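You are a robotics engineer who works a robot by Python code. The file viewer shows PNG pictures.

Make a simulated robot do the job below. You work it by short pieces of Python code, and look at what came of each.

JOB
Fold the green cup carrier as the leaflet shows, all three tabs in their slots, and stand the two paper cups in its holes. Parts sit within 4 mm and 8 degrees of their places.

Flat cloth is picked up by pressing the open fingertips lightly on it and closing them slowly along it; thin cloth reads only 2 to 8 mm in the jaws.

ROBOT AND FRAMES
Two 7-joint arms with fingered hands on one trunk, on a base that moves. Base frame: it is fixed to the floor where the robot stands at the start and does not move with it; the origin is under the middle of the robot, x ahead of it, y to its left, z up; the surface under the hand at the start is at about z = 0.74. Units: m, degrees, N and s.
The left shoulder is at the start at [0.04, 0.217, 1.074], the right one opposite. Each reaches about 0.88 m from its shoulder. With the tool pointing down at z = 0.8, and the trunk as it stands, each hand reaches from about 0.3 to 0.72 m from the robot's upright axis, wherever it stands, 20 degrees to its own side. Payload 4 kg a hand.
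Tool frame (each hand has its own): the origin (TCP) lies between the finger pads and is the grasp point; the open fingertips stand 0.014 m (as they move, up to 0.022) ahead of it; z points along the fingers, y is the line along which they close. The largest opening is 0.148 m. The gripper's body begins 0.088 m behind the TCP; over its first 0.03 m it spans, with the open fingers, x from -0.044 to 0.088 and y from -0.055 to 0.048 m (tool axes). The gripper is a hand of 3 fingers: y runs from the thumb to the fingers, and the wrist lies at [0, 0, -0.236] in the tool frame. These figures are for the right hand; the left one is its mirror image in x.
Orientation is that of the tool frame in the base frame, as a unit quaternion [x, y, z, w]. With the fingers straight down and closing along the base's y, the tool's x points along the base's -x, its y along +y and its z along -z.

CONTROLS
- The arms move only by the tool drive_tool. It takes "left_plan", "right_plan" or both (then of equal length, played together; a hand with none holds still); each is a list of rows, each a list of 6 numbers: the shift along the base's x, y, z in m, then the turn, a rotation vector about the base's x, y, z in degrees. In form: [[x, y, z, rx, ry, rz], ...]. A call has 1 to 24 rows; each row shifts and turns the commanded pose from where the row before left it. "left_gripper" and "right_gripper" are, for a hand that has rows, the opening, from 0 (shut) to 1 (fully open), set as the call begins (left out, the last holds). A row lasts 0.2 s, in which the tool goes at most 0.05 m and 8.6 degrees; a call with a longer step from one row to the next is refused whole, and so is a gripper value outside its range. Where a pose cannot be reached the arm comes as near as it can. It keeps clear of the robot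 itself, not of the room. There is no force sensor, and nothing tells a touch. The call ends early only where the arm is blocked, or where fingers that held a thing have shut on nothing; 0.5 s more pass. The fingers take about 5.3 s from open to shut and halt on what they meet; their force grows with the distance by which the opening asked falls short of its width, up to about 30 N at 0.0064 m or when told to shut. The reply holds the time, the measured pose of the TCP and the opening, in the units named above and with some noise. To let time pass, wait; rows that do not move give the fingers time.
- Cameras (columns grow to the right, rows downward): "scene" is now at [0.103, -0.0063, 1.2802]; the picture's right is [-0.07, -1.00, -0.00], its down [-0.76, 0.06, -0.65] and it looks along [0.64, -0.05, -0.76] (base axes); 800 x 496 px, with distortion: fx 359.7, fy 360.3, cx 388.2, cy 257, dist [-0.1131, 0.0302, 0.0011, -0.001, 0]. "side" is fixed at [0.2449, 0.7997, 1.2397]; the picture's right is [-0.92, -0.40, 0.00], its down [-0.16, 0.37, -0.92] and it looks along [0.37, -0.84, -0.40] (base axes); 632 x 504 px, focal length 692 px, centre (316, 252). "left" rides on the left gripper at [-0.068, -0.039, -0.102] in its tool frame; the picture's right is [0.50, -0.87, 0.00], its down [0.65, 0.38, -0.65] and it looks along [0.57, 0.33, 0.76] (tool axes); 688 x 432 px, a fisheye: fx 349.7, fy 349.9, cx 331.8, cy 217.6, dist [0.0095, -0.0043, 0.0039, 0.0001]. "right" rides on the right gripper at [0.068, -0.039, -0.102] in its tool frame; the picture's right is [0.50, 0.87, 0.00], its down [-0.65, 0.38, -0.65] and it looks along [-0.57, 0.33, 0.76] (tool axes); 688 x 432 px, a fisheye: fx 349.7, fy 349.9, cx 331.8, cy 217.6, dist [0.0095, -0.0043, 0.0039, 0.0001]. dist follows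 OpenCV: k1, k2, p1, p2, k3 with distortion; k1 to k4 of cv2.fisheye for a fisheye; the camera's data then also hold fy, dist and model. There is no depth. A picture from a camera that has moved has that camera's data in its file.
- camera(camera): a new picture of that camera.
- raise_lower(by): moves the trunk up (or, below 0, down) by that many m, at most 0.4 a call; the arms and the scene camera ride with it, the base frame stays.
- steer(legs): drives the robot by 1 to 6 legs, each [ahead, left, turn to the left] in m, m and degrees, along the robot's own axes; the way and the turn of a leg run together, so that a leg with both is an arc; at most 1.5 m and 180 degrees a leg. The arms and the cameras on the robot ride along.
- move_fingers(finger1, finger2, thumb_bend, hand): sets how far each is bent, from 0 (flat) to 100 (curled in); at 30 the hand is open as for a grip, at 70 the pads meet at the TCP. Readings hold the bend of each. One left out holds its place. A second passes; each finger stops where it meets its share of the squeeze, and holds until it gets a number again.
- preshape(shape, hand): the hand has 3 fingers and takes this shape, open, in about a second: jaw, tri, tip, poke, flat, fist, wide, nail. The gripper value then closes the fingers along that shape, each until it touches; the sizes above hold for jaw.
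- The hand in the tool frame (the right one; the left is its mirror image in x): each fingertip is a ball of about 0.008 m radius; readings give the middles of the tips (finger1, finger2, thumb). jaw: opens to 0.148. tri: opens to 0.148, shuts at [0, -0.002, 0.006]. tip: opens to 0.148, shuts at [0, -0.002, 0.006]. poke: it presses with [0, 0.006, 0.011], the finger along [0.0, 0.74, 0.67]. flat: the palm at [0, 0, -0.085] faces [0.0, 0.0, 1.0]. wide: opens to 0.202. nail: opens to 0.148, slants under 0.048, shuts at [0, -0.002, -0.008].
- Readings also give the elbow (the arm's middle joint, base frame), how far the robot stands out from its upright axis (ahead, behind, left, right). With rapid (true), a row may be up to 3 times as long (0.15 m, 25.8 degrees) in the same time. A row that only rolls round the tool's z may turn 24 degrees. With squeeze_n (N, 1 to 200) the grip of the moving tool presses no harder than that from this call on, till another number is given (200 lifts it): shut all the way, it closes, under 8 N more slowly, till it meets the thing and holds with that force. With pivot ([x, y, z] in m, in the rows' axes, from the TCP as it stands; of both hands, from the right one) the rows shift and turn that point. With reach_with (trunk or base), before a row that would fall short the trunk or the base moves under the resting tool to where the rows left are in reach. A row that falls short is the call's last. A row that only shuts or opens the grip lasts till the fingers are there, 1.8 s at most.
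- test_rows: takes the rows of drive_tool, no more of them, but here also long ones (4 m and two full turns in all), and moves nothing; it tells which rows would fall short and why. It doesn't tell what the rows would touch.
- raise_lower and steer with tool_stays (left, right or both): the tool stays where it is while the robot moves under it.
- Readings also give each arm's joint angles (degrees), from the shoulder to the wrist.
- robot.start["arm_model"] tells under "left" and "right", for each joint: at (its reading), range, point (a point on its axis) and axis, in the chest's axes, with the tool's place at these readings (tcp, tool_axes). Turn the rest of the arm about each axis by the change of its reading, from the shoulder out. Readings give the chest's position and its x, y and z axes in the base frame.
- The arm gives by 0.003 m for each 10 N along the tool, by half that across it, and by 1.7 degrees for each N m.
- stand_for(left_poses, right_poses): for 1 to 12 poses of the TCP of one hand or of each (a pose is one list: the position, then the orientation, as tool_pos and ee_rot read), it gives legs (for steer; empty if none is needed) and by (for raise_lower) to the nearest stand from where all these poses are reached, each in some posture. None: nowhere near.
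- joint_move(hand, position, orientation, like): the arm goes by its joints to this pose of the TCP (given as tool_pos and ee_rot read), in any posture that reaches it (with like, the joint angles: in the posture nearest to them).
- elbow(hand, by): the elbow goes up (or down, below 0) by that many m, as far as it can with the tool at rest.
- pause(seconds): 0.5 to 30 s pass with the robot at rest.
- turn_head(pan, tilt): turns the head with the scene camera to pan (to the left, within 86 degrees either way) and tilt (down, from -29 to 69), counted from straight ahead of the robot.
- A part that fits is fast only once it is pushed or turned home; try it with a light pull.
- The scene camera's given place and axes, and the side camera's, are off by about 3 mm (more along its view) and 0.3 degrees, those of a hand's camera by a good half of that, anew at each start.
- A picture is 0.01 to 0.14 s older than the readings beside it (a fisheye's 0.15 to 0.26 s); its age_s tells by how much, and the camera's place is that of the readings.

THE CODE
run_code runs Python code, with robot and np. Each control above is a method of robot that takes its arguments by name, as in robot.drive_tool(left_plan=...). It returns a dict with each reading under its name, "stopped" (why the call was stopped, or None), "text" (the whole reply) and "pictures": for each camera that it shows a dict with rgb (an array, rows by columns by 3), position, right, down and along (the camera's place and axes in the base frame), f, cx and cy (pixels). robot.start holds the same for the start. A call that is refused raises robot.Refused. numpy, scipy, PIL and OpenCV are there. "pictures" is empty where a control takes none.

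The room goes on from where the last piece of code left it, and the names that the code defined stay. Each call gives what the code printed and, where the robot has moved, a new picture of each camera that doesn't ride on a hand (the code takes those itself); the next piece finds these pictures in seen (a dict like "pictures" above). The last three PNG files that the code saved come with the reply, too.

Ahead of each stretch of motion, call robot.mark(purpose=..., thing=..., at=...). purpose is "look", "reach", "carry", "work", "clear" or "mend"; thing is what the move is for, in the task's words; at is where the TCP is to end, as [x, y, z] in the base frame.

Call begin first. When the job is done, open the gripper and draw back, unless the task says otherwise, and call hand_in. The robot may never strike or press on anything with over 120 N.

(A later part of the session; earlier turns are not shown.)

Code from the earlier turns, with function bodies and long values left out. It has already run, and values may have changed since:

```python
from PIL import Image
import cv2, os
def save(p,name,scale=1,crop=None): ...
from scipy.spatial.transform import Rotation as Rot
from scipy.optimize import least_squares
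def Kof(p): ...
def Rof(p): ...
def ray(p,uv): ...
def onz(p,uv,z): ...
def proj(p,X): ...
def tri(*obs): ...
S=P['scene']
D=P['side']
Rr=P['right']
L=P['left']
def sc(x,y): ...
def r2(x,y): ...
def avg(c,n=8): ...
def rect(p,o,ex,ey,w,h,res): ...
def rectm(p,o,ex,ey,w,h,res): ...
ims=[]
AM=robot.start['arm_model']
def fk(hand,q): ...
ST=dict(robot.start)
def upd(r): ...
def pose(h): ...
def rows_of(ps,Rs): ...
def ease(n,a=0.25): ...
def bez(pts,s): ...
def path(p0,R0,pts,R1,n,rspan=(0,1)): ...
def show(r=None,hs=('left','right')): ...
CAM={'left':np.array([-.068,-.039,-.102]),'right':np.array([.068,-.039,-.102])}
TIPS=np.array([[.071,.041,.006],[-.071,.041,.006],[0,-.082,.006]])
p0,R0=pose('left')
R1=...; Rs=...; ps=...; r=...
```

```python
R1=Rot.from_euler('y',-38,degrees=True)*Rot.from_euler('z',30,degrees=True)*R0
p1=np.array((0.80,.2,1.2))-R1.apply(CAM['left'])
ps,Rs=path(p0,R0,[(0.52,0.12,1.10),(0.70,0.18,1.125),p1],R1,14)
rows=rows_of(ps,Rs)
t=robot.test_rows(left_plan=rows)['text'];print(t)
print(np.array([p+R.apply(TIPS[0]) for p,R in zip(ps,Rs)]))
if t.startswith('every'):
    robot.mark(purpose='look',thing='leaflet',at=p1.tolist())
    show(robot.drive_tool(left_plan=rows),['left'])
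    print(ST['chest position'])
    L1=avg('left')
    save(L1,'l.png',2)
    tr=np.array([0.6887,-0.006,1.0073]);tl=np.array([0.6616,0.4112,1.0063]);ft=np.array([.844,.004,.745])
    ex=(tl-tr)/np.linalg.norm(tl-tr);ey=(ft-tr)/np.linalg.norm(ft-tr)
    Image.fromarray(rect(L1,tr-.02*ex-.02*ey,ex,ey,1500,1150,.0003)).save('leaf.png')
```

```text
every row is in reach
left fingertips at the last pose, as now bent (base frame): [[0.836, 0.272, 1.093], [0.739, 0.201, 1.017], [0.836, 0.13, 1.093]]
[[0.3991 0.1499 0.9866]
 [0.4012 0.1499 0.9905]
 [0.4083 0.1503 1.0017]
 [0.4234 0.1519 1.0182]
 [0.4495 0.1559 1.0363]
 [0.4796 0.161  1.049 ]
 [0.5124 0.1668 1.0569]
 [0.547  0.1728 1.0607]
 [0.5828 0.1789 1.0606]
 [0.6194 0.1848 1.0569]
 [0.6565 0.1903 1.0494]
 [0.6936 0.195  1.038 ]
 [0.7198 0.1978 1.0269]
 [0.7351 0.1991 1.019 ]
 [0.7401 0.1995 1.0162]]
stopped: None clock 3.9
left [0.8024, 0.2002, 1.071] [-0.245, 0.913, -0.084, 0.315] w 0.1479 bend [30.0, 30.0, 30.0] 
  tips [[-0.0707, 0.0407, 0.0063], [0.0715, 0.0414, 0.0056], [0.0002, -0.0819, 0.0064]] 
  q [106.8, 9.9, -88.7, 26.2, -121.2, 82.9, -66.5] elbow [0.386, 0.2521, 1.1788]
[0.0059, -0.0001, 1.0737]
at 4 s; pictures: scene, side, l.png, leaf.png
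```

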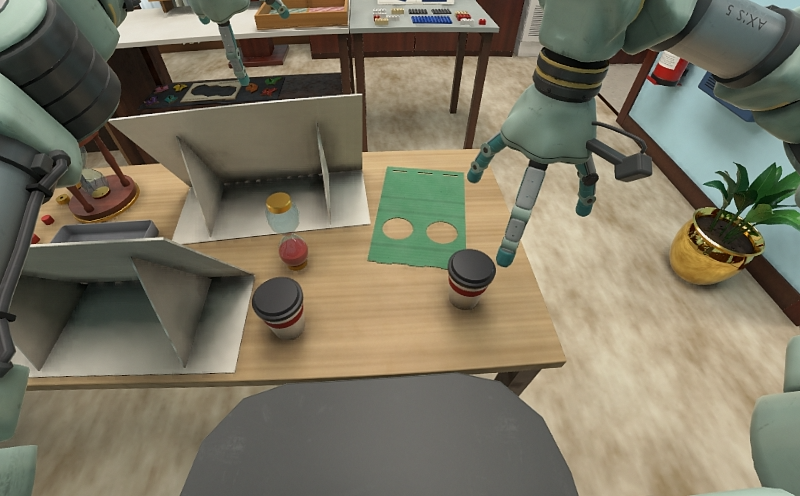

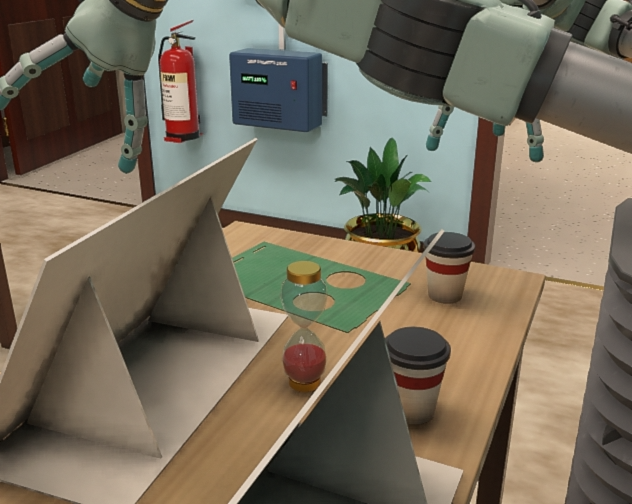

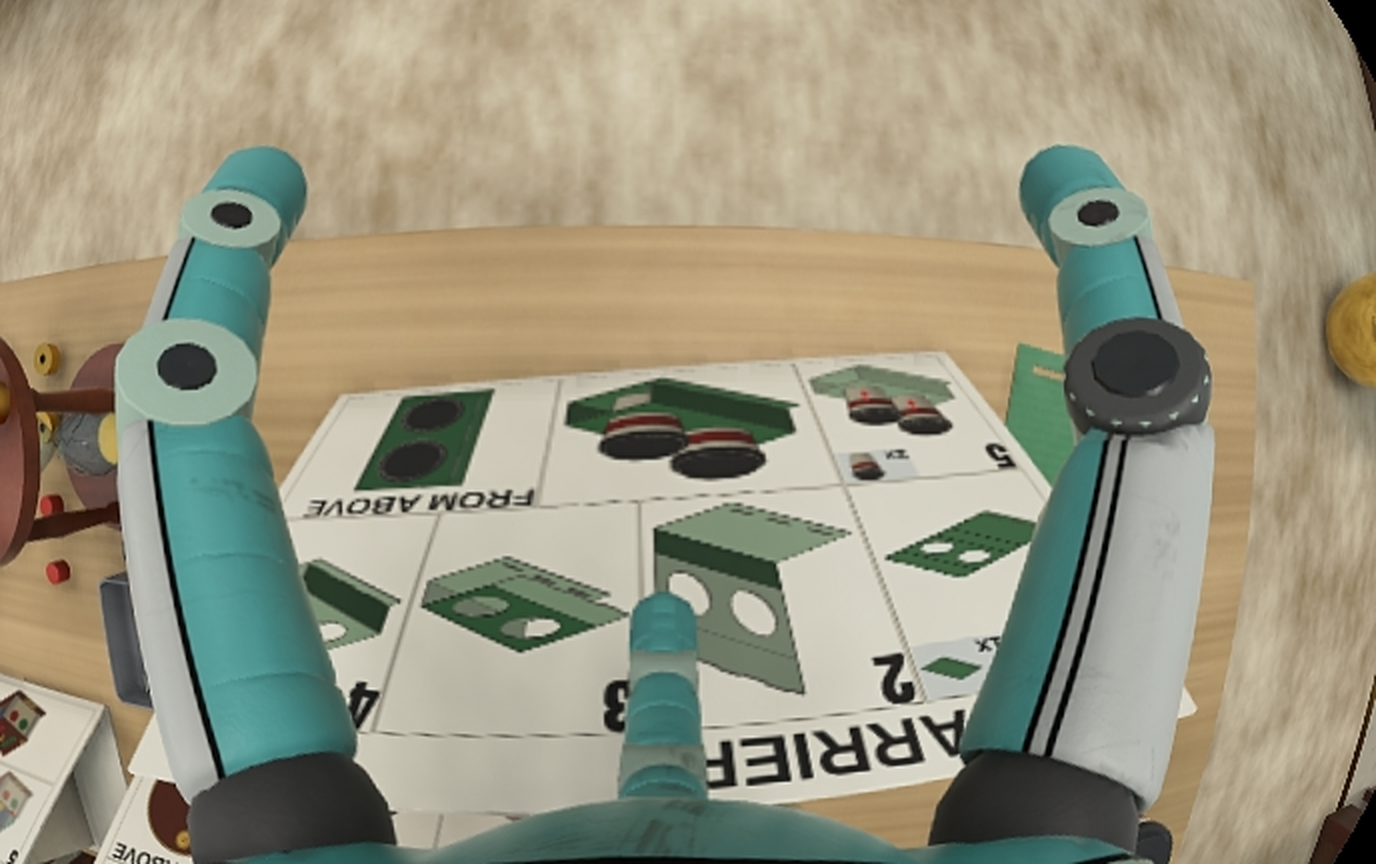

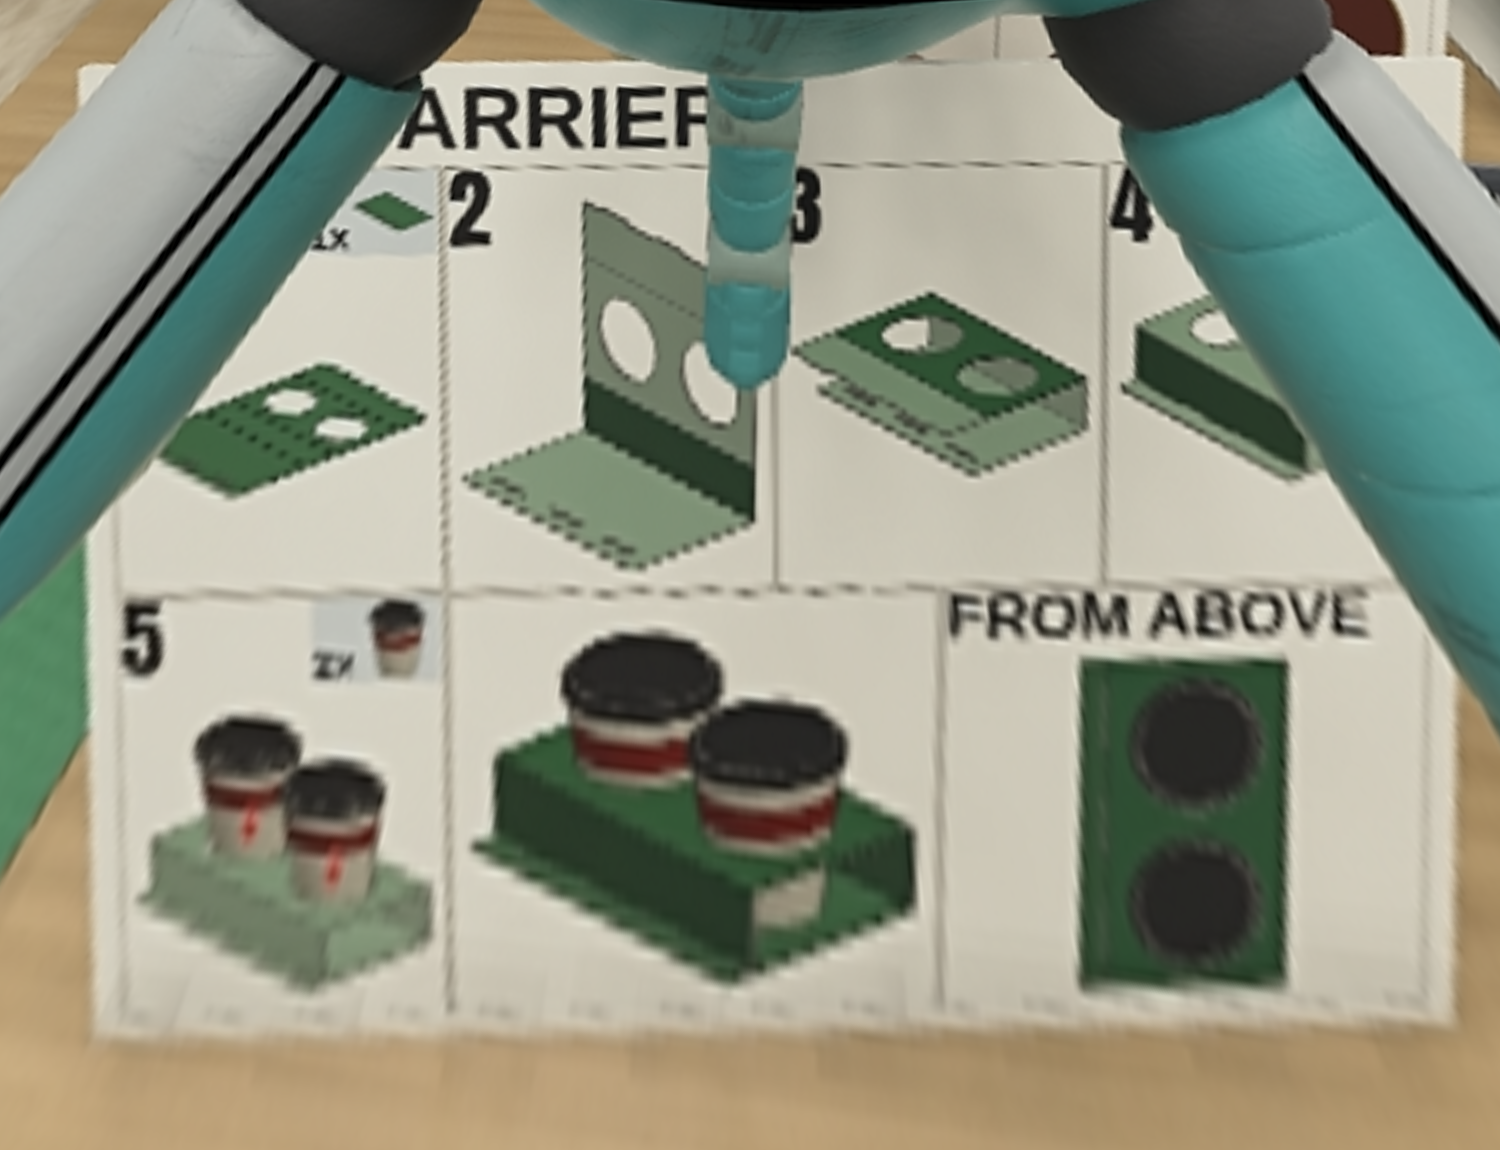

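```python
from scipy.ndimage import map_coordinates, gaussian_filter1d
S1=avg('scene');D1=avg('side');R1p=avg('right')
def adj(p,d):
    q=dict(p);Rm=Rot.from_rotvec(np.radians(d[3:6])).as_matrix();M=Rof(p)
    q['position']=p['position']+M@(np.array(d[:3])*1e-3);M=M@Rm
    q['right'],q['down'],q['along']=M.T;return q
def sh(m,u,v,z):
    c,s=np.cos(np.radians(m['yaw'])),np.sin(np.radians(m['yaw']))
    u,v,z=np.broadcast_arrays(u,v,z)
    return np.stack([m['x']+c*u-s*v,m['y']+s*u+c*v,m['z']+z],-1)
def outline(m):
    o=[];W=m['W']/2;e=-(m['La']+m['Lt']+m['Lw'])
    for t in np.linspace(.03,.97,40):
        u=e+(m['Lb']-e)*t;o+=[(u,W,0,1),(u,-W,0,-1)]
    for t in np.linspace(-.92,.92,25): o.append((m['Lb'],W*t,1,0))
    for v in [-.09,-.086,-.036,-.031,-.026,.026,.031,.036,.086,.09]: o.append((e,v,-1,0))
    for c in [-.062,0,.062]:
        for v in [-.008,-.003,.003,.008]: o.append((e-m['tab'],c+v,-1,0))
    for sg in [-1,1]:
        for a in np.linspace(0,2*np.pi,28,endpoint=False):
            o.append((-m['La']-m['Lt']/2+m['r']*np.cos(a),sg*m['hv']+m['r']*np.sin(a),-np.cos(a),-np.sin(a)))
    return np.array(o)
def sil(m,p):
    o=outline(m);X=sh(m,o[:,0],o[:,1],0);N=sh(m,o[:,0]+o[:,2],o[:,1]+o[:,3],0)-X
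    face=((p['position']-X)*N).sum(1)>0
    X[:,2]+=np.where(face,0,m['t']);T=np.c_[-N[:,1],N[:,0],0*N[:,0]]
    a=proj(p,X);t=proj(p,X+T*1e-3)-a;t/=np.linalg.norm(t,axis=1)[:,None]
    n=np.c_[-t[:,1],t[:,0]];n*=np.sign(((proj(p,X+N*1e-3)-a)*n).sum(1))[:,None]
    return a,n
def edges(m,p,w=6):
    a,n=sil(m,p);s=np.arange(-w-2,w+2.01,.25);out=[];im=np.asarray(p['rgb'],float)
    for i in range(len(a)):
        q=a[i]+s[:,None]*n[i]
        if q.min()<1 or q[:,0].max()>im.shape[1]-2 or q[:,1].max()>im.shape[0]-2: continue
        c=np.array([map_coordinates(im[...,k],[q[:,1],q[:,0]],order=1) for k in range(3)])
        g=np.gradient(gaussian_filter1d(c[0],2));j=10+np.argmax(g[10:-10])
        ci,co=c[:,j-10],c[:,j+10]
        if not(ci[1]>1.2*ci[0] and ci[1]>1.2*ci[2] and co[0]>130 and co[0]>co[1]>co[2]): continue
        mid=(ci[0]+co[0])/2;seg=c[0,j-10:j+11];k=np.where((seg[:-1]<mid)&(seg[1:]>=mid))[0]
        if len(k)==0: continue
        k=k[-1];out.append((i,*(a[i]+n[i]*(s[j-10+k]+.25*(mid-seg[k])/(seg[k+1]-seg[k])))))
    return np.array(out)
M=dict(x=.715,y=-.128,yaw=-11.3,z=.742,t=.002,W=.19,Lb=.116,La=.045,Lt=.1,Lw=.045,tab=.003,r=.0325,hv=.046)
def fit(M,pics,sig,keys,d0=None,it=3):
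    M=dict(M);d=np.zeros((len(pics),6)) if d0 is None else np.array(d0,float);dp=d.copy()
    for k in range(it):
        E=[edges(M,adj(p,d[i]),6 if k==0 else 3) for i,p in enumerate(pics)]
        def f(x):
            m=dict(M);m.update(zip(keys,x));dd=x[len(keys):].reshape(-1,6);r=[]
            for i,p in enumerate(pics):
                a,n=sil(m,adj(p,dd[i]));ix=E[i][:,0].astype(int)
                e=((E[i][:,1:]-a[ix])*n[ix]).sum(1)/.3
                r+=[e/(1+e*e/4)**.25,(dd[i]-dp[i])/(np.array([3,3,4,.3,.3,.3])*sig[i])]
            return np.concatenate(r)
        s=least_squares(f,np.r_[[M[k] for k in keys],d.ravel()],x_scale='jac')
        M.update(zip(keys,s.x));d=s.x[len(keys):].reshape(-1,6)
    sd=np.sqrt(np.diag(np.linalg.inv(s.jac.T@s.jac)))
    print([len(e) for e in E],'rms',np.sqrt(np.mean(s.fun**2)));print({k:(round(float(M[k]),4),round(float(sd[i]),4)) for i,k in enumerate(keys)});print(d)
    return M,d
M1,d1=fit(M,[S1,D1,R1p,L1],[1,1,.6,.6],['x','y','yaw','z','t','W','Lb','Lw','tab','r','hv'])
Sa,Da,Ra,La=[adj(p,d) for p,d in zip([S1,D1,R1p,L1],d1)]
a=rect(Sa,(0.95,0.05,M1['z']),(0,-1,0),(-1,0,0),700,1100,.0006)
b=rect(Ra,(0.95,0.05,M1['z']),(0,-1,0),(-1,0,0),700,1100,.0006)
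Image.fromarray(np.hstack([a,b])).save('top.png')
```

```text
[173, 146, 174, 13] rms 0.6676958741844247
{'x': (0.7127, 0.0015), 'y': (-0.1274, 0.0016), 'yaw': (-11.1914, 0.1118), 'z': (0.7403, 0.0019), 't': (0.0025, 0.0002), 'W': (0.19, 0.0006), 'Lb': (0.1167, 0.0008), 'Lw': (0.0437, 0.0004), 'tab': (0.0026, 0.0002), 'r': (0.0322, 0.0001), 'hv': (0.0461, 0.0002)}
[[ 1.1673  2.3001  1.616  -0.1783 -0.1024 -0.0665]
 [ 0.2704 -0.601  -2.7445 -0.1332  0.0585  0.0005]
 [ 0.2279  0.8314  1.3164 -0.0467 -0.0376 -0.0125]
 [ 0.7146  0.1581 -0.6669  0.0094  0.0785  0.0394]]
at 4 s; pictures: top.png
```

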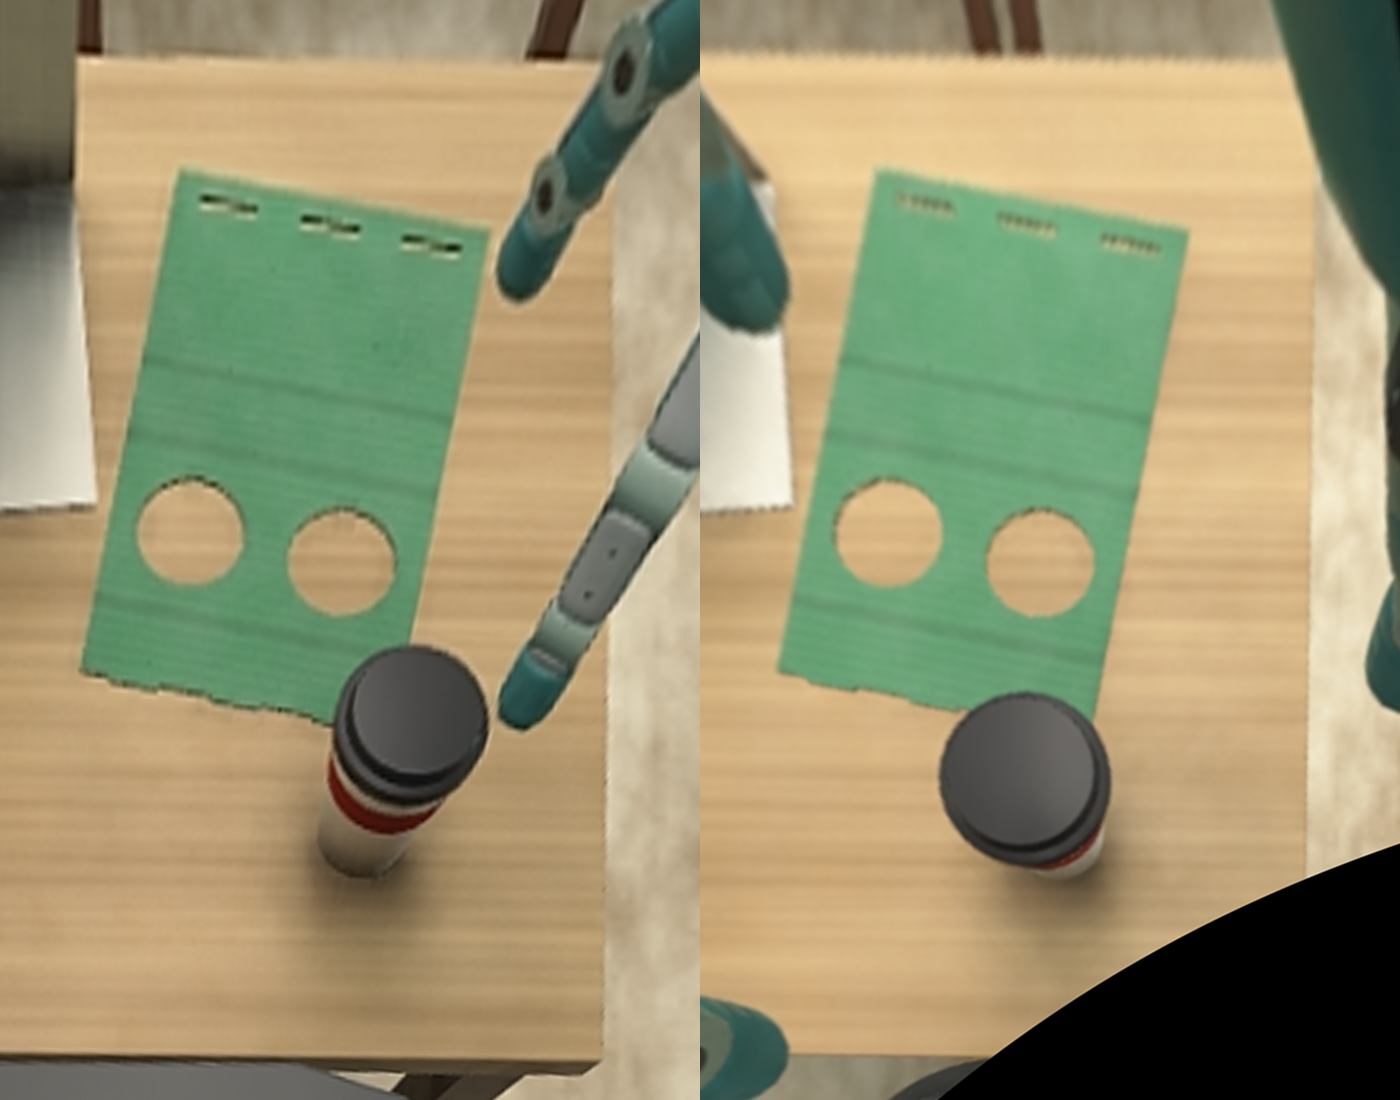

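```python
def sheetview(p,m,res=.00025,z=None):
    z=m['t'] if z is None else z
    o=sh(m,-.2,.105,z);return rect(p,o,sh(m,1,0,0)-sh(m,0,0,0),sh(m,0,-1,0)-sh(m,0,0,0),int(.33/res),int(.21/res),res)
for nm,p in [('S',Sa),('R',Ra)]:
    im=sheetview(p,M1);Image.fromarray(im).save('sv%s.png'%nm)
    g=gaussian_filter1d(im[60:500,:,1].astype(float).mean(0),6)
    print(nm,[round(-.2+.00025*(k-30+np.argmin(g[k-30:k+30])),4) for k in [800,620,220]])
def ik(h,p,R,q0,w=0.02,qref=None):
    lo,hi=np.array(AM[h]['range']).T;qref=np.array(q0 if qref is None else qref,float);Rm=R.as_matrix()
    def f(q):
        t,Q,_=fk(h,q);return np.r_[(t-p)*1e3,np.degrees(cv2.Rodrigues(Q@Rm.T)[0].ravel())*3,w*(q-qref)]
    s=least_squares(f,np.clip(q0,lo+.01,hi-.01),bounds=(lo,hi),xtol=1e-5,ftol=1e-6);return s.x,np.linalg.norm(s.fun[:6])
def tochest(st,p,R):
    H=Rot.from_euler('z',st[2],degrees=True);c=np.array([st[0],st[1],1.0733+st[3]])+H.apply([.006,0,0])
    return H.inv().apply(p-c),H.inv()*R
def grip(m,a1,a2,a3,sg=.016,vg=-.085,hz=None):
    # hinge axes at height hz over the underside; TCP at mid thickness, 2 mm toward the fingers
    hz=m['t']/2 if hz is None else hz
    A=np.radians(np.cumsum([a1,a2,a3]));e=np.c_[-np.cos(A),np.sin(A)];n=np.array([np.sin(A[2]),np.cos(A[2])])
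    q=np.array([0,hz])+m['La']*e[0]+m['Lt']*e[1]+sg*e[2]+(m['t']/2-hz-.002)*n
    Rz=Rot.from_euler('z',m['yaw'],degrees=True)
    R=Rz*Rot.from_rotvec([0,A[2],0])*Rot.from_matrix(np.array([[1,0,0],[0,0,-1],[0,1,0]]).T)
    return sh(m,q[0],vg,q[1]),R
seq=[(a,0,0) for a in range(0,91,30)]+[(90,a,0) for a in (30,60,90)]+[(90,90,a) for a in (30,60,90)]
Mt=dict(M1,x=.72,y=-.235,yaw=5)
AM['left']['range'][6]=[-500,500]
for st in [(.72,-.9,90,0),(.8,-.88,100,0)]:
  for q0 in [[20,40,-40,90,-110,80,-50],[20,40,-40,90,70,-80,130]]:
    print(st,q0);q=q0
    for a in seq:
        q,e=ik('left',*tochest(st,*grip(Mt,*a)),q,qref=np.r_[q[:1],35,q[2:]]);print(a,q.round(),round(e,2),fk('left',q)[2][[3,5]].round(2).tolist())
AM['left']['range'][6]=[-172,172]
```

```text
S [np.float64(0.0005), np.float64(-0.0435), np.float64(-0.1445)]
R [np.float64(0.0008), np.float64(-0.0435), np.float64(-0.145)]
(0.72, -0.9, 90, 0) [20, 40, -40, 90, -110, 80, -50]
(0, 0, 0) [   0.    4.  -20.  103.  -54.  -33. -108.] 0.07 [[0.07, 0.23, -0.36], [0.33, 0.13, -0.33]]
(30, 0, 0) [  10.   13.  -35.  115.  -33.  -61. -137.] 0.02 [[0.13, 0.28, -0.35], [0.33, 0.11, -0.25]]
(60, 0, 0) [  23.   10.  -47.  118.  -23.  -82. -163.] 0.01 [[0.2, 0.26, -0.33], [0.33, 0.05, -0.19]]
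(90, 0, 0) [  34.    3.  -59.  110.  -19.  -96. -182.] 0.01 [[0.25, 0.21, -0.29], [0.34, -0.03, -0.17]]
(90, 30, 0) [  41.   -2.  -70.   98.  -15. -105. -198.] 0.01 [[0.28, 0.18, -0.26], [0.34, -0.08, -0.19]]
(90, 60, 0) [  46.   -6.  -80.   85.  -10. -108. -213.] 0.01 [[0.3, 0.15, -0.24], [0.35, -0.13, -0.23]]
(90, 90, 0) [  48.   -9.  -91.   72.   -7. -108. -229.] 0.01 [[0.3, 0.13, -0.24], [0.35, -0.14, -0.28]]
(90, 90, 30) [  51.  -10.  -97.   71.    0. -112. -253.] 0.01 [[0.31, 0.13, -0.22], [0.35, -0.14, -0.29]]
(90, 90, 60) [  54.  -10. -103.   71.    7. -115. -277.] 0.01 [[0.32, 0.13, -0.21], [0.35, -0.14, -0.3]]
(90, 90, 90) [  57.   -9. -108.   72.   13. -119. -301.] 0.01 [[0.33, 0.13, -0.2], [0.35, -0.13, -0.3]]
(0.72, -0.9, 90, 0) [20, 40, -40, 90, 70, -80, 130]
(0, 0, 0) [ -3. -23.   9. 103.  33. -12. 131.] 0.05 [[0.05, 0.08, -0.34], [0.33, 0.13, -0.33]]
(30, 0, 0) [ -1. -23.   0. 115.  -3. -27. 143.] 0.03 [[0.06, 0.07, -0.34], [0.33, 0.11, -0.25]]
(60, 0, 0) [  5. -19. -17. 118. -28. -45. 147.] 0.01 [[0.1, 0.09, -0.34], [0.33, 0.05, -0.19]]
(90, 0, 0) [ 16. -14. -36. 110. -38. -65. 145.] 0.01 [[0.15, 0.11, -0.33], [0.34, -0.03, -0.17]]
(90, 30, 0) [ 25. -12. -49.  98. -38. -79. 136.] 0.01 [[0.2, 0.12, -0.31], [0.34, -0.08, -0.19]]
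(90, 60, 0) [ 28. -13. -57.  85. -40. -82. 121.] 0.0 [[0.22, 0.11, -0.3], [0.35, -0.13, -0.23]]
(90, 90, 0) [ 32. -13. -67.  72. -37. -87. 109.] 0.01 [[0.23, 0.11, -0.29], [0.35, -0.14, -0.28]]
(90, 90, 30) [ 37. -11. -75.  71. -29. -94.  86.] 0.01 [[0.25, 0.12, -0.28], [0.35, -0.14, -0.29]]
(90, 90, 60) [ 41.  -9. -82.  71. -21. -99.  63.] 0.01 [[0.27, 0.13, -0.26], [0.35, -0.14, -0.3]]
(90, 90, 90) [  45.   -8.  -88.   72.  -12. -105.   39.] 0.01 [[0.29, 0.14, -0.25], [0.35, -0.13, -0.3]]
(0.8, -0.88, 100, 0) [20, 40, -40, 90, -110, 80, -50]
(0, 0, 0) [   6.   15.  -30.  102.  -48.  -34. -101.] 0.07 [[0.1, 0.3, -0.35], [0.34, 0.16, -0.33]]
(30, 0, 0) [  17.   23.  -44.  115.  -27.  -59. -130.] 0.02 [[0.16, 0.34, -0.32], [0.34, 0.13, -0.25]]
(60, 0, 0) [  29.   19.  -55.  120.  -16.  -80. -157.] 0.01 [[0.22, 0.31, -0.3], [0.33, 0.08, -0.19]]
(90, 0, 0) [  38.   10.  -66.  115.  -12.  -95. -178.] 0.01 [[0.27, 0.25, -0.28], [0.32, -0.0, -0.17]]
(90, 30, 0) [  45.    3.  -77.  106.   -8. -104. -195.] 0.01 [[0.3, 0.21, -0.25], [0.32, -0.06, -0.19]]
(90, 60, 0) [  49.   -2.  -88.   95.   -6. -108. -211.] 0.01 [[0.31, 0.17, -0.24], [0.31, -0.1, -0.23]]
(90, 90, 0) [  51.   -5.  -99.   84.   -4. -109. -228.] 0.01 [[0.31, 0.15, -0.23], [0.31, -0.12, -0.28]]
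(90, 90, 30) [  54.   -6. -105.   82.    3. -113. -250.] 0.01 [[0.32, 0.15, -0.22], [0.31, -0.12, -0.29]]
(90, 90, 60) [  57.   -7. -110.   82.    9. -116. -274.] 0.01 [[0.33, 0.15, -0.2], [0.31, -0.11, -0.3]]
(90, 90, 90) [  60.   -7. -115.   83.   14. -119. -298.] 0.01 [[0.34, 0.15, -0.19], [0.31, -0.11, -0.3]]
(0.8, -0.88, 100, 0) [20, 40, -40, 90, 70, -80, 130]
(0, 0, 0) [ -1. -17.   7. 102.  48. -21. 126.] 0.02 [[0.06, 0.11, -0.35], [0.34, 0.16, -0.33]]
(30, 0, 0) [  1. -19.   2. 115.  21. -33. 128.] 0.02 [[0.07, 0.1, -0.34], [0.34, 0.13, -0.25]]
(60, 0, 0) [  5. -17. -14. 120.  -6. -44. 130.] 0.01 [[0.1, 0.1, -0.34], [0.33, 0.08, -0.19]]
(90, 0, 0) [ 13. -12. -34. 115. -27. -58. 133.] 0.01 [[0.14, 0.12, -0.34], [0.32, -0.0, -0.17]]
(90, 30, 0) [ 16. -13. -44. 106. -37. -63. 118.] 0.0 [[0.15, 0.11, -0.33], [0.32, -0.06, -0.19]]
(90, 60, 0) [ 19. -13. -52.  95. -44. -66. 105.] 0.01 [[0.17, 0.11, -0.32], [0.31, -0.1, -0.23]]
(90, 90, 0) [ 24.  -9. -64.  84. -45. -73.  96.] 0.01 [[0.19, 0.13, -0.32], [0.31, -0.12, -0.28]]
(90, 90, 30) [ 30.  -7. -72.  82. -37. -82.  75.] 0.01 [[0.22, 0.14, -0.31], [0.31, -0.12, -0.29]]
(90, 90, 60) [ 35.  -5. -79.  82. -29. -89.  52.] 0.01 [[0.25, 0.16, -0.29], [0.31, -0.11, -0.3]]
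(90, 90, 90) [ 40.  -3. -86.  83. -22. -95.  29.] 0.01 [[0.27, 0.17, -0.28], [0.31, -0.11, -0.3]]
at 4 s; pictures: svS.png, svR.png
```

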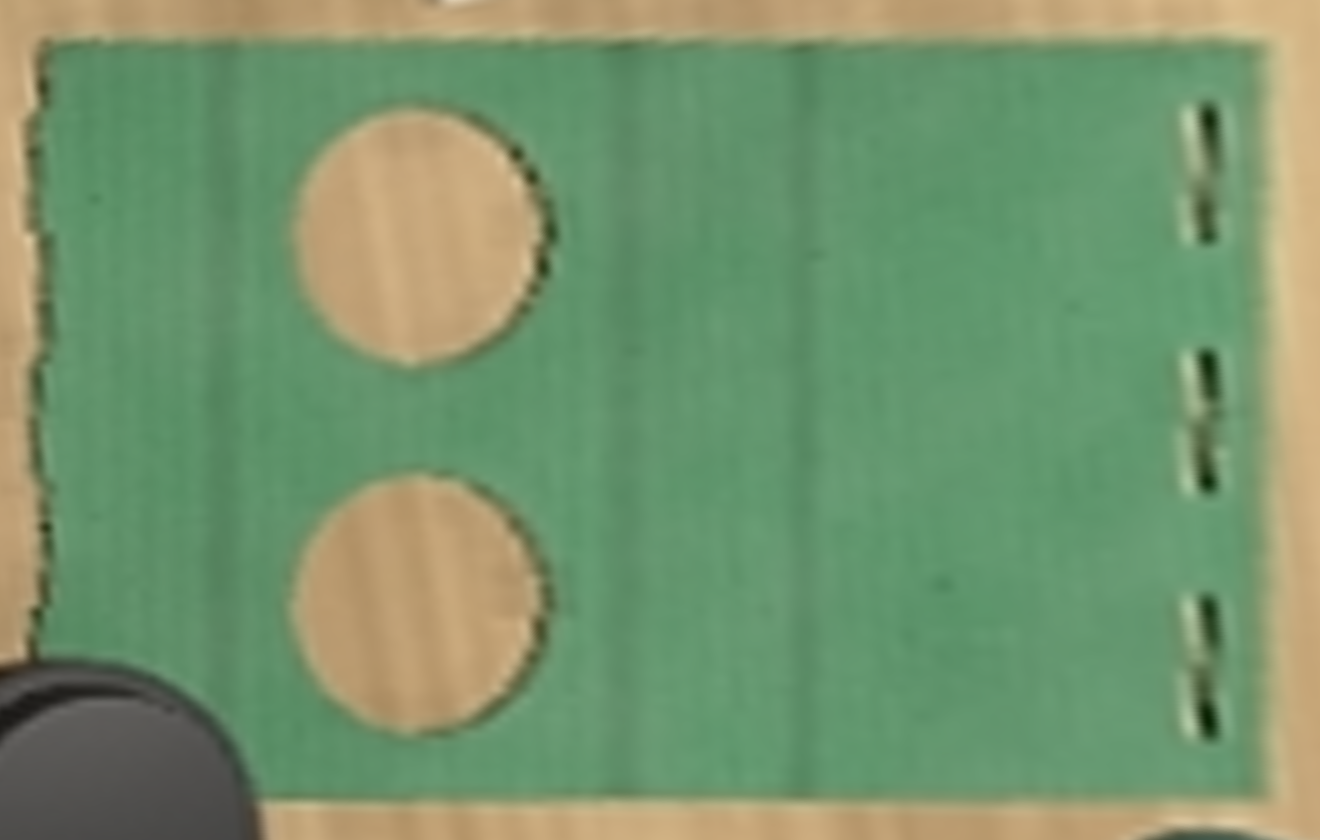

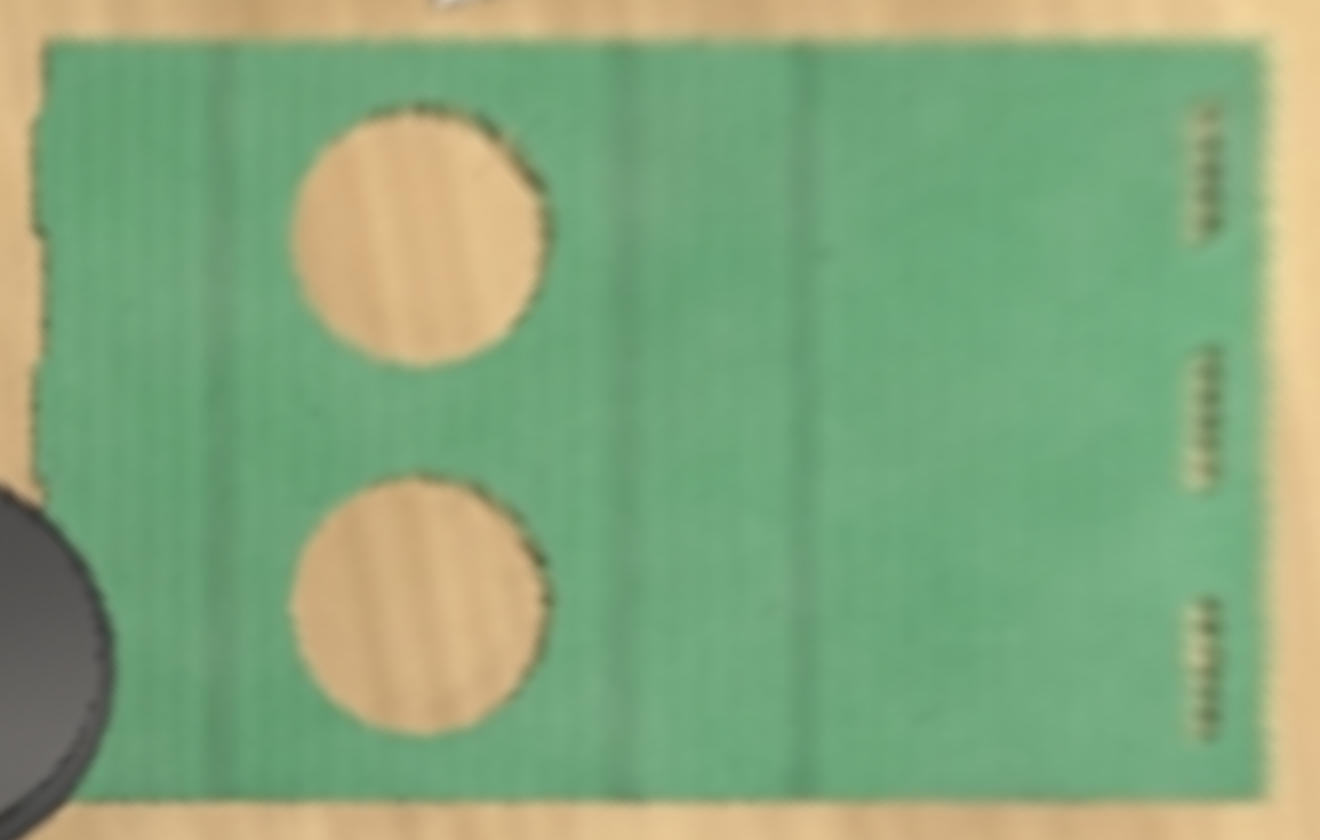

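```python
def ik_sw(h,p,R,q0,sw,free7=False):
    # sw: swivel of the elbow, 0 = straight below the shoulder-wrist line, 90 = straight outward
    lo,hi=np.array(AM[h]['range'],float).T;Rm=R.as_matrix();sg=1 if h=='left' else -1
    if free7: lo[[4,6]]=-900;hi[[4,6]]=900
    def f(q):
        t,Q,pts=fk(h,q);return np.r_[(t-p)*1e3,np.degrees(cv2.Rodrigues(Q@Rm.T)[0].ravel())*3,.1*(swivel(h,pts)-sw)]
    s=least_squares(f,np.clip(q0,lo+.01,hi-.01),bounds=(lo,hi),xtol=1e-5,ftol=1e-6);return s.x,np.linalg.norm(s.fun[:6])
def swivel(h,pts):
    sg=1 if h=='left' else -1
    a=pts[5]-pts[1];a/=np.linalg.norm(a);d=np.array([0,0,-1.])+a*a[2];d/=np.linalg.norm(d);o=sg*np.cross(a,d);e=pts[3]-pts[1]
    return np.degrees(np.arctan2(e@o,e@d))
print([swivel(h,fk(h,AM[h]['at'])[2]) for h in AM])
st=(.72,-.9,95,0)
for sw in [20,45,70,95]:
    q=np.array([20,30,-40,100,-60,-40,-100.]);out=[]
    for a in seq:
        q,e=ik_sw('left',*tochest(st,*grip(Mt,*a)),q,sw,True);out.append(q)
    print(sw,'neg',out[0].round(),out[3].round(),out[-1].round())
    q=out[0].copy();q[5]*=-1;q[4]+=150;q[6]+=180;out=[]
    for a in seq:
        q,e=ik_sw('left',*tochest(st,*grip(Mt,*a)),q,sw,True);out.append(q)
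    print(sw,'pos',out[0].round(),out[3].round(),out[-1].round())
```

```text
[np.float64(95.73469495474322), np.float64(80.7176537703889)]
20 neg [  8.  11. -36. 100. -52. -46. -94.] [  28.   -5.  -53.  106.  -28.  -82. -195.] [  27.  -17.  -62.   68.  -50.  -75. -344.]
20 pos [  8.  11. -36. 100. 105.  45.  62.] [ 28.  -5. -53. 106. 105.  83. -62.] [  27.  -17.  -62.   68.   88.   75. -206.]
45 neg [ 21.  22. -59. 100. -41. -68. -74.] [  43.    3.  -70.  106.  -11. -103. -171.] [  39.  -13.  -81.   68.  -26.  -93. -330.]
45 pos [ 21.  22. -59. 100. 102.  68.  69.] [ 43.   3. -70. 106. 105. 103. -55.] [  39.  -13.  -81.   68.   99.   93. -205.]
70 neg [ 38.  27. -85. 100. -25. -90. -53.] [  60.    6.  -90.  106.   12. -122. -143.] [  51.  -13. -101.   68.   -1. -108. -312.]
70 pos [ 38.  27. -85. 100. 102.  90.  74.] [ 60.   6. -89. 106. 107. 122. -48.] [  51.  -13. -101.   68.  110.  108. -201.]
95 neg [  56.   25. -112.  100.   -4. -110.  -29.] [  77.    3. -109.  106.   38. -137. -113.] [  63.  -17. -119.   68.   24. -117. -293.]
95 pos [  56.   25. -112.  100.  104.  110.   80.] [  77.    3. -109.  106.  115.  137.  -36.] [  63.  -17. -119.   68.  125.  117. -192.]
at 4 s; pictures: none, as the robot has not moved
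```

```python
for st in [(.85,-.9,100,0),(.95,-.88,105,0),(.95,-.88,105,.08),(1.05,-.85,115,0),(1.05,-.85,115,.06),(1.12,-.78,130,0)]:
  print(st,'right reach',[np.linalg.norm(tochest(st,np.array(w),Rot.identity())[0]-[.035,-.216,0]).round(3) for w in [(.82,-.225,.992),(.81,-.15,.992)]])
  for sw in [10,35,60]:
    q=np.array([8,11,-36,100,105,45,62.]);out=[];es=[]
    for a in seq:
        q,e=ik_sw('left',*tochest(st,*grip(Mt,*a)),q,sw,True);out.append(q);es.append(e)
    print('  ',sw,out[0].round(),out[3].round(),out[-1].round(),round(max(es),1),'wrist',fk('left',q)[2][5].round(2))
```

```text
(0.85, -0.9, 100, 0) right reach [np.float64(0.647), np.float64(0.72)]
   10 [  4.   6. -10.  98. 154.  15.  25.] [ 19.  -2. -34. 116. 128.  62. -74.] [  17.   -7.  -48.   86.   97.   54. -212.] 0.0 wrist [ 0.34 -0.06 -0.3 ]
   35 [ 10.  22. -31.  98. 117.  32.  69.] [ 31.  11. -52. 116. 120.  79. -58.] [  30.    1.  -68.   86.  100.   75. -209.] 0.0 wrist [ 0.34 -0.06 -0.3 ]
   60 [ 23.  34. -56.  98. 109.  52.  83.] [ 48.  20. -74. 116. 117.  97. -45.] [  44.    4.  -88.   86.  105.   94. -204.] 0.0 wrist [ 0.34 -0.06 -0.3 ]
(0.95, -0.88, 105, 0) right reach [np.float64(0.654), np.float64(0.724)]
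   10 [  7.   7.   1.  93. 228.  17. -48.] [ 16.   2. -24. 120. 149.  55. -85.] [  13.   -0.  -41.   96.  110.   42. -218.] 0.0 wrist [ 0.34  0.01 -0.3 ]
   35 [ 10.  23. -20.  93. 139.  12.  60.] [ 27.  18. -42. 120. 136.  66. -59.] [  25.   10.  -61.   96.  107.   63. -209.] 0.0 wrist [ 0.34  0.01 -0.3 ]
   60 [ 19.  36. -44.  93. 110.  31.  95.] [ 43.  29. -66. 120. 128.  80. -40.] [  41.   14.  -84.   96.  108.   83. -201.] 0.0 wrist [ 0.34  0.01 -0.3 ]
(0.95, -0.88, 105, 0.08) right reach [np.float64(0.668), np.float64(0.737)]
   10 [  8.   7.  -0.  76. -60.  15. 238.] [  10.    4.  -25.  110. -215.   38.  291.] [  12.   -1.  -42.   80. -273.   36.  171.] 0.0 wrist [ 0.34  0.01 -0.38]
   35 [ 10.  20. -22.  76.  46.  14. 150.] [ 20.  19. -44. 110. -25. -52. 164.] [ 22.   7. -63.  80. -56. -57.  22.] 0.0 wrist [ 0.34  0.01 -0.38]
   60 [ 19.  31. -47.  76.  78.  32. 126.] [ 37.  28. -69. 110. 119.  70. -27.] [  36.   11.  -86.   80.  100.   77. -186.] 0.0 wrist [ 0.34  0.01 -0.38]
(1.05, -0.85, 115, 0) right reach [np.float64(0.648), np.float64(0.713)]
   10 [ 16.   9.   3.  80.  91. -29. 113.] [ 19.   4. -17. 116.  20. -49. 106.] [ 11.   2. -34.  98. -30. -26. -41.] 0.0 wrist [ 0.35  0.05 -0.3 ]
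   35 [ 18.  23. -19.  80. 108.  -8. 103.] [ 27.  20. -36. 116.   4. -50. 141.] [ 22.  13. -55.  98. -39. -44.  -6.] 0.0 wrist [ 0.35  0.05 -0.3 ]
   60 [ 26.  35. -43.  80. 267. -13. -36.] [  42.   33.  -60.  116.  353.  -57. -185.] [  38.   20.  -78.   98.  327.  -63. -341.] 0.0 wrist [ 0.35  0.05 -0.3 ]
(1.05, -0.85, 115, 0.06) right reach [np.float64(0.658), np.float64(0.722)]
   10 [ 17.   8.   2.  66. 118. -30.  84.] [ 14.   5. -17. 109.  17. -35. 101.] [ 10.   2. -36.  87. -62. -19. -11.] 0.0 wrist [ 0.35  0.05 -0.36]
   35 [ 19.  20. -20.  66. 163. -17.  49.] [ 22.  20. -37. 109.  -9. -38. 145.] [ 21.  12. -56.  87. -57. -39.  11.] 0.0 wrist [ 0.35  0.05 -0.36]
   60 [ 26.  30. -46.  66. 235. -22.  -2.] [ 37.  32. -61. 109. 133.  50. -25.] [  35.   18.  -80.   87.  104.   59. -182.] 0.0 wrist [ 0.35  0.05 -0.36]
(1.12, -0.78, 130, 0) right reach [np.float64(0.589), np.float64(0.648)]
   10 [ 26.   8.  -3.  66. 107. -41. 104.] [ 21.   3. -18. 112.  42. -49.  90.] [ 10.   2. -34. 100.   9. -20. -82.] 0.0 wrist [ 0.35  0.06 -0.3 ]
   35 [ 28.  19. -26.  66. 132. -25.  88.] [ 29.  19. -37. 112.  22. -39. 122.] [ 22.  14. -55. 100. -32. -28. -19.] 0.0 wrist [ 0.35  0.06 -0.3 ]
   60 [ 36.  28. -51.  66. 194. -17.  40.] [ 44.  31. -61. 112. 157.  39. -37.] [  37.   21.  -79.  100.  117.   46. -190.] 0.0 wrist [ 0.35  0.06 -0.3 ]
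at 4 s; pictures: none, as the robot has not moved
```

```python
def branch(h,p,R,sw,sign):
    q=np.array([20,15,-30,100,0,40*sign,0.]);best=None
    for q5,q7 in [(0,0),(90,120),(-90,-120),(180,60),(0,180),(90,-90)]:
        q[4],q[6]=q5,q7;s,e=ik_sw(h,p,R,q,sw,True)
        if e<.5 and s[5]*sign>0:
            s[[4,6]]=(s[[4,6]]+180)%360-180;return s
    return np.full(7,np.nan)
Mt=dict(M1,x=.715,y=-.235,yaw=4)
for st in [(.92,-.9,95,-.15),(1.0,-.9,100,0),(1.0,-.9,100,-.12),(1.08,-.86,110,0),(1.08,-.86,110,-.12)]:
  print(st)
  for sw in [0,20,40,60]:
    o=[branch('left',*tochest(st,*grip(Mt,*a)),sw,-1) for a in [(0,0,0),(45,0,0),(90,0,0),(90,90,0),(90,90,90)]]
    print('  ',sw,*[x[4:].round() for x in o],'elbow y',[round(float(fk('left',x)[2][3][1]),2) if np.isfinite(x[0]) else None for x in (o[0],o[2],o[4])])
```

```text
(0.92, -0.9, 95, -0.15)
   0 [ 39. -53. 176.] [ 33. -80. 154.] [ 17. -92. 121.] [-18. -65.  40.] [-18. -62. -50.] elbow y [0.25, 0.18, 0.15]
   20 [  23.  -46. -160.] [ 27. -76. 174.] [ 18. -96. 141.] [-15. -79.  62.] [-16. -75. -28.] elbow y [0.33, 0.26, 0.22]
   40 [   5.  -44. -128.] [  21.  -75. -165.] [  21. -101.  163.] [ -7. -93.  83.] [-10. -89.  -7.] elbow y [0.42, 0.34, 0.28]
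   60 [ -8. -50. -99.] [  15.  -76. -143.] [  25. -106. -175.] [   4. -107.  105.] [   0. -103.   15.] elbow y [0.48, 0.4, 0.32]
(1.0, -0.9, 100, 0)
   0 [ 81. -33. 118.] [ 47. -45. 118.] [ 18. -52. 100.] [-32. -31.  45.] [-33. -25. -46.] elbow y [0.26, 0.21, 0.19]
   20 [ 79. -16. 125.] [ 29. -35. 143.] [  6. -53. 127.] [-37. -44.  71.] [-41. -40. -17.] elbow y [0.32, 0.3, 0.26]
   40 [ -25.   -3. -125.] [  4. -31. 180.] [ -3. -58. 154.] [-34. -60.  91.] [-38. -56.   3.] elbow y [0.38, 0.37, 0.31]
   60 [-70. -19. -58.] [ -16.  -37. -144.] [ -7. -66. 179.] [-26. -76. 110.] [-30. -72.  21.] elbow y [0.44, 0.43, 0.34]
(1.0, -0.9, 100, -0.12)
   0 [ 57. -49. 157.] [ 44. -69. 140.] [ 27. -81. 112.] [ -8. -55.  30.] [ -7. -50. -61.] elbow y [0.27, 0.21, 0.18]
   20 [ 43. -35. 177.] [ 35. -60. 159.] [ 23. -80. 132.] [-11. -65.  56.] [-13. -60. -36.] elbow y [0.34, 0.3, 0.25]
   40 [  18.  -27. -149.] [  24.  -54. -178.] [ 20. -80. 153.] [-10. -76.  77.] [-13. -71. -13.] elbow y [0.41, 0.38, 0.32]
   60 [ -13.  -29. -105.] [  12.  -53. -153.] [ 18. -82. 175.] [ -5. -88.  99.] [ -8. -84.   9.] elbow y [0.47, 0.43, 0.36]
(1.08, -0.86, 110, 0)
   0 [ 94. -43. 110.] [ 64. -49. 106.] [ 37. -53.  87.] [ -1. -25.  13.] [  4. -20. -84.] elbow y [0.27, 0.22, 0.2]
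   20 [104. -27. 106.] [ 55. -34. 120.] [ 23. -46. 111.] [-26. -32.  55.] [-28. -27. -35.] elbow y [0.33, 0.3, 0.27]
   40 [133. -13.  84.] [ 32. -22. 151.] [  8. -45. 140.] [-33. -45.  83.] [-37. -40.  -5.] elbow y [0.38, 0.38, 0.32]
   60 [-133.  -12.    3.] [ -11.  -20. -154.] [ -6. -49. 170.] [-31. -60. 104.] [-35. -56.  16.] elbow y [0.43, 0.43, 0.36]
(1.08, -0.86, 110, -0.12)
   0 [ 72. -53. 146.] [ 57. -68. 131.] [ 40. -79. 105.] [ 10. -53.  17.] [ 12. -49. -77.] elbow y [0.28, 0.22, 0.18]
   20 [ 67. -36. 156.] [ 50. -55. 145.] [ 35. -72. 123.] [  0. -57.  43.] [ -0. -51. -49.] elbow y [0.35, 0.31, 0.26]
   40 [ 54. -21. 175.] [ 38. -43. 165.] [ 27. -67. 143.] [ -5. -64.  68.] [ -8. -58. -22.] elbow y [0.41, 0.38, 0.33]
   60 [   1.  -12. -124.] [  19.  -37. -166.] [ 19. -65. 166.] [ -6. -73.  92.] [-10. -68.   2.] elbow y [0.47, 0.44, 0.37]
at 4 s; pictures: none, as the robot has not moved
```

```python
DOWN=Rot.from_quat([0,1,0,0])
CMD={h:pose(h) for h in ('left','right')};CMD['left']=(p1,R1)
def go(left=None,right=None,test=True,**kw):
    a={}
    for h,t in (('left',left),('right',right)):
        if t is not None: a[h+'_plan']=rows_of(*t)
    if test:
        t=robot.test_rows(**a)['text']
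        if not t.startswith('every'): print('NOT RUN:',t);return None
    r=robot.drive_tool(**a,**kw)
    for h,t in (('left',left),('right',right)):
        if t is not None: CMD[h]=(t[0][-1].copy(),t[1][-1])
    hs=[h[:-5] for h in a];show(r,hs)
    for h in hs: print('  err',h,((pose(h)[0]-CMD[h][0])*1e3).round(1),(pose(h)[1]*CMD[h][1].inv()).as_rotvec(degrees=True).round(2))
    return r
def Rz(a): return Rot.from_euler('z',a,degrees=True)
pr=sh(M1,-.065,0,.0025+.021+.015);print(pr)
pl=np.array([.52,.16,1.08]);Rl=Rot.from_euler('y',-45,degrees=True)*Rz(30)*DOWN
tl=path(*CMD['left'],[(0.72,.19,1.135),pl],Rl,14)
tr_=path(*CMD['right'],[(0.60,-.13,.97),(pr[0],pr[1],.87),pr],Rz(19)*DOWN,14,(0,.8))
print(np.array([p+R.apply(TIPS[0]) for p,R in zip(*tl)])[:8])
robot.mark(purpose='reach',thing='green cup carrier',at=pr.tolist())
r=go(tl,tr_,left_gripper=.16,right_gripper=.68)
if r:
    print(r['text'])
    R2=avg('right');L2=avg('left');S2=avg('scene');D2=avg('side')
    save(R2,'r.png',2);save(L2,'l.png',2)
```

```text
[ 0.6489 -0.1148  0.7788]
[[0.7401 0.1995 1.0162]
 [0.7371 0.1991 1.0184]
 [0.7275 0.1979 1.0247]
 [0.7105 0.1957 1.0332]
 [0.6851 0.1923 1.0414]
 [0.6587 0.1886 1.0458]
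 [0.632  0.1848 1.0472]
 [0.6052 0.1809 1.0463]]
stopped: None clock 7.9
left [0.5187, 0.1615, 1.081] [-0.239, 0.894, -0.096, 0.367] w 0.024 bend [64.0, 64.0, 64.0] 
  tips [[-0.017, 0.01, 0.0055], [0.0167, 0.0096, 0.0052], [0.0002, -0.0195, 0.006]] 
  q [119.6, 40.7, -89.4, 124.7, -139.6, 108.2, -10.8] elbow [0.2994, 0.4295, 1.2207]
right [0.6472, -0.1134, 0.7803] [-0.165, 0.986, -0.001, 0.0] w 0.0997 bend [43.0, 43.0, 43.0] 
  tips [[0.0505, 0.0292, 0.0066], [-0.0495, 0.0289, 0.0065], [0.0003, -0.0593, 0.0064]] 
  q [84.6, 10.8, -89.2, 47.8, -126.8, 104.1, 75.4] elbow [0.4034, -0.2547, 1.0412]
  err left [-1.3  1.5  1. ] [0.26 0.42 0.04]
  err right [-1.7  1.4  1.5] [-0.11 -0.02  0.  ]
clock: 7.9
left_tool_pos: [0.5187, 0.1615, 1.081]
left_ee_rot: [-0.239, 0.894, -0.096, 0.367]
left_gripper_width: 0.024
left_shape: jaw
left_bend: [64.0, 64.0, 64.0]
left_fingertips: [[-0.017, 0.01, 0.0055], [0.0167, 0.0096, 0.0052], [0.0002, -0.0195, 0.006]]
left_joint angles: [119.6, 40.7, -89.4, 124.7, -139.6, 108.2, -10.8]
left_elbow: [0.2994, 0.4295, 1.2207]
right_tool_pos: [0.6472, -0.1134, 0.7803]
right_ee_rot: [-0.165, 0.986, -0.001, 0.0]
right_gripper_width: 0.0997
right_shape: jaw
right_bend: [43.0, 43.0, 43.0]
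right_fingertips: [[0.0505, 0.0292, 0.0066], [-0.0495, 0.0289, 0.0065], [0.0003, -0.0593, 0.0064]]
right_joint angles: [84.6, 10.8, -89.2, 47.8, -126.8, 104.1, 75.4]
right_elbow: [0.4034, -0.2547, 1.0412]
left joints allow a turn about the tool's z of: [190.0, -200.0]
right joints allow a turn about the tool's z of: [110.0, -250.0]
trunk travel left (down, up): [-0.244, 0.262]
robot x, y, heading: [-0.002, -0.0014, 0.1]
stands out: [0.707, 0.276, 0.496, 0.323]
chest position: [0.0056, 0.0002, 1.0729]
chest axes: [[1.0, 0.0, -0.0049], [0.0, 1.0, -0.0005], [0.0049, 0.0005, 1.0]]
head pan, tilt: [-4.2, 49.5]
at 8 s; pictures: scene, side, r.png, l.png
```

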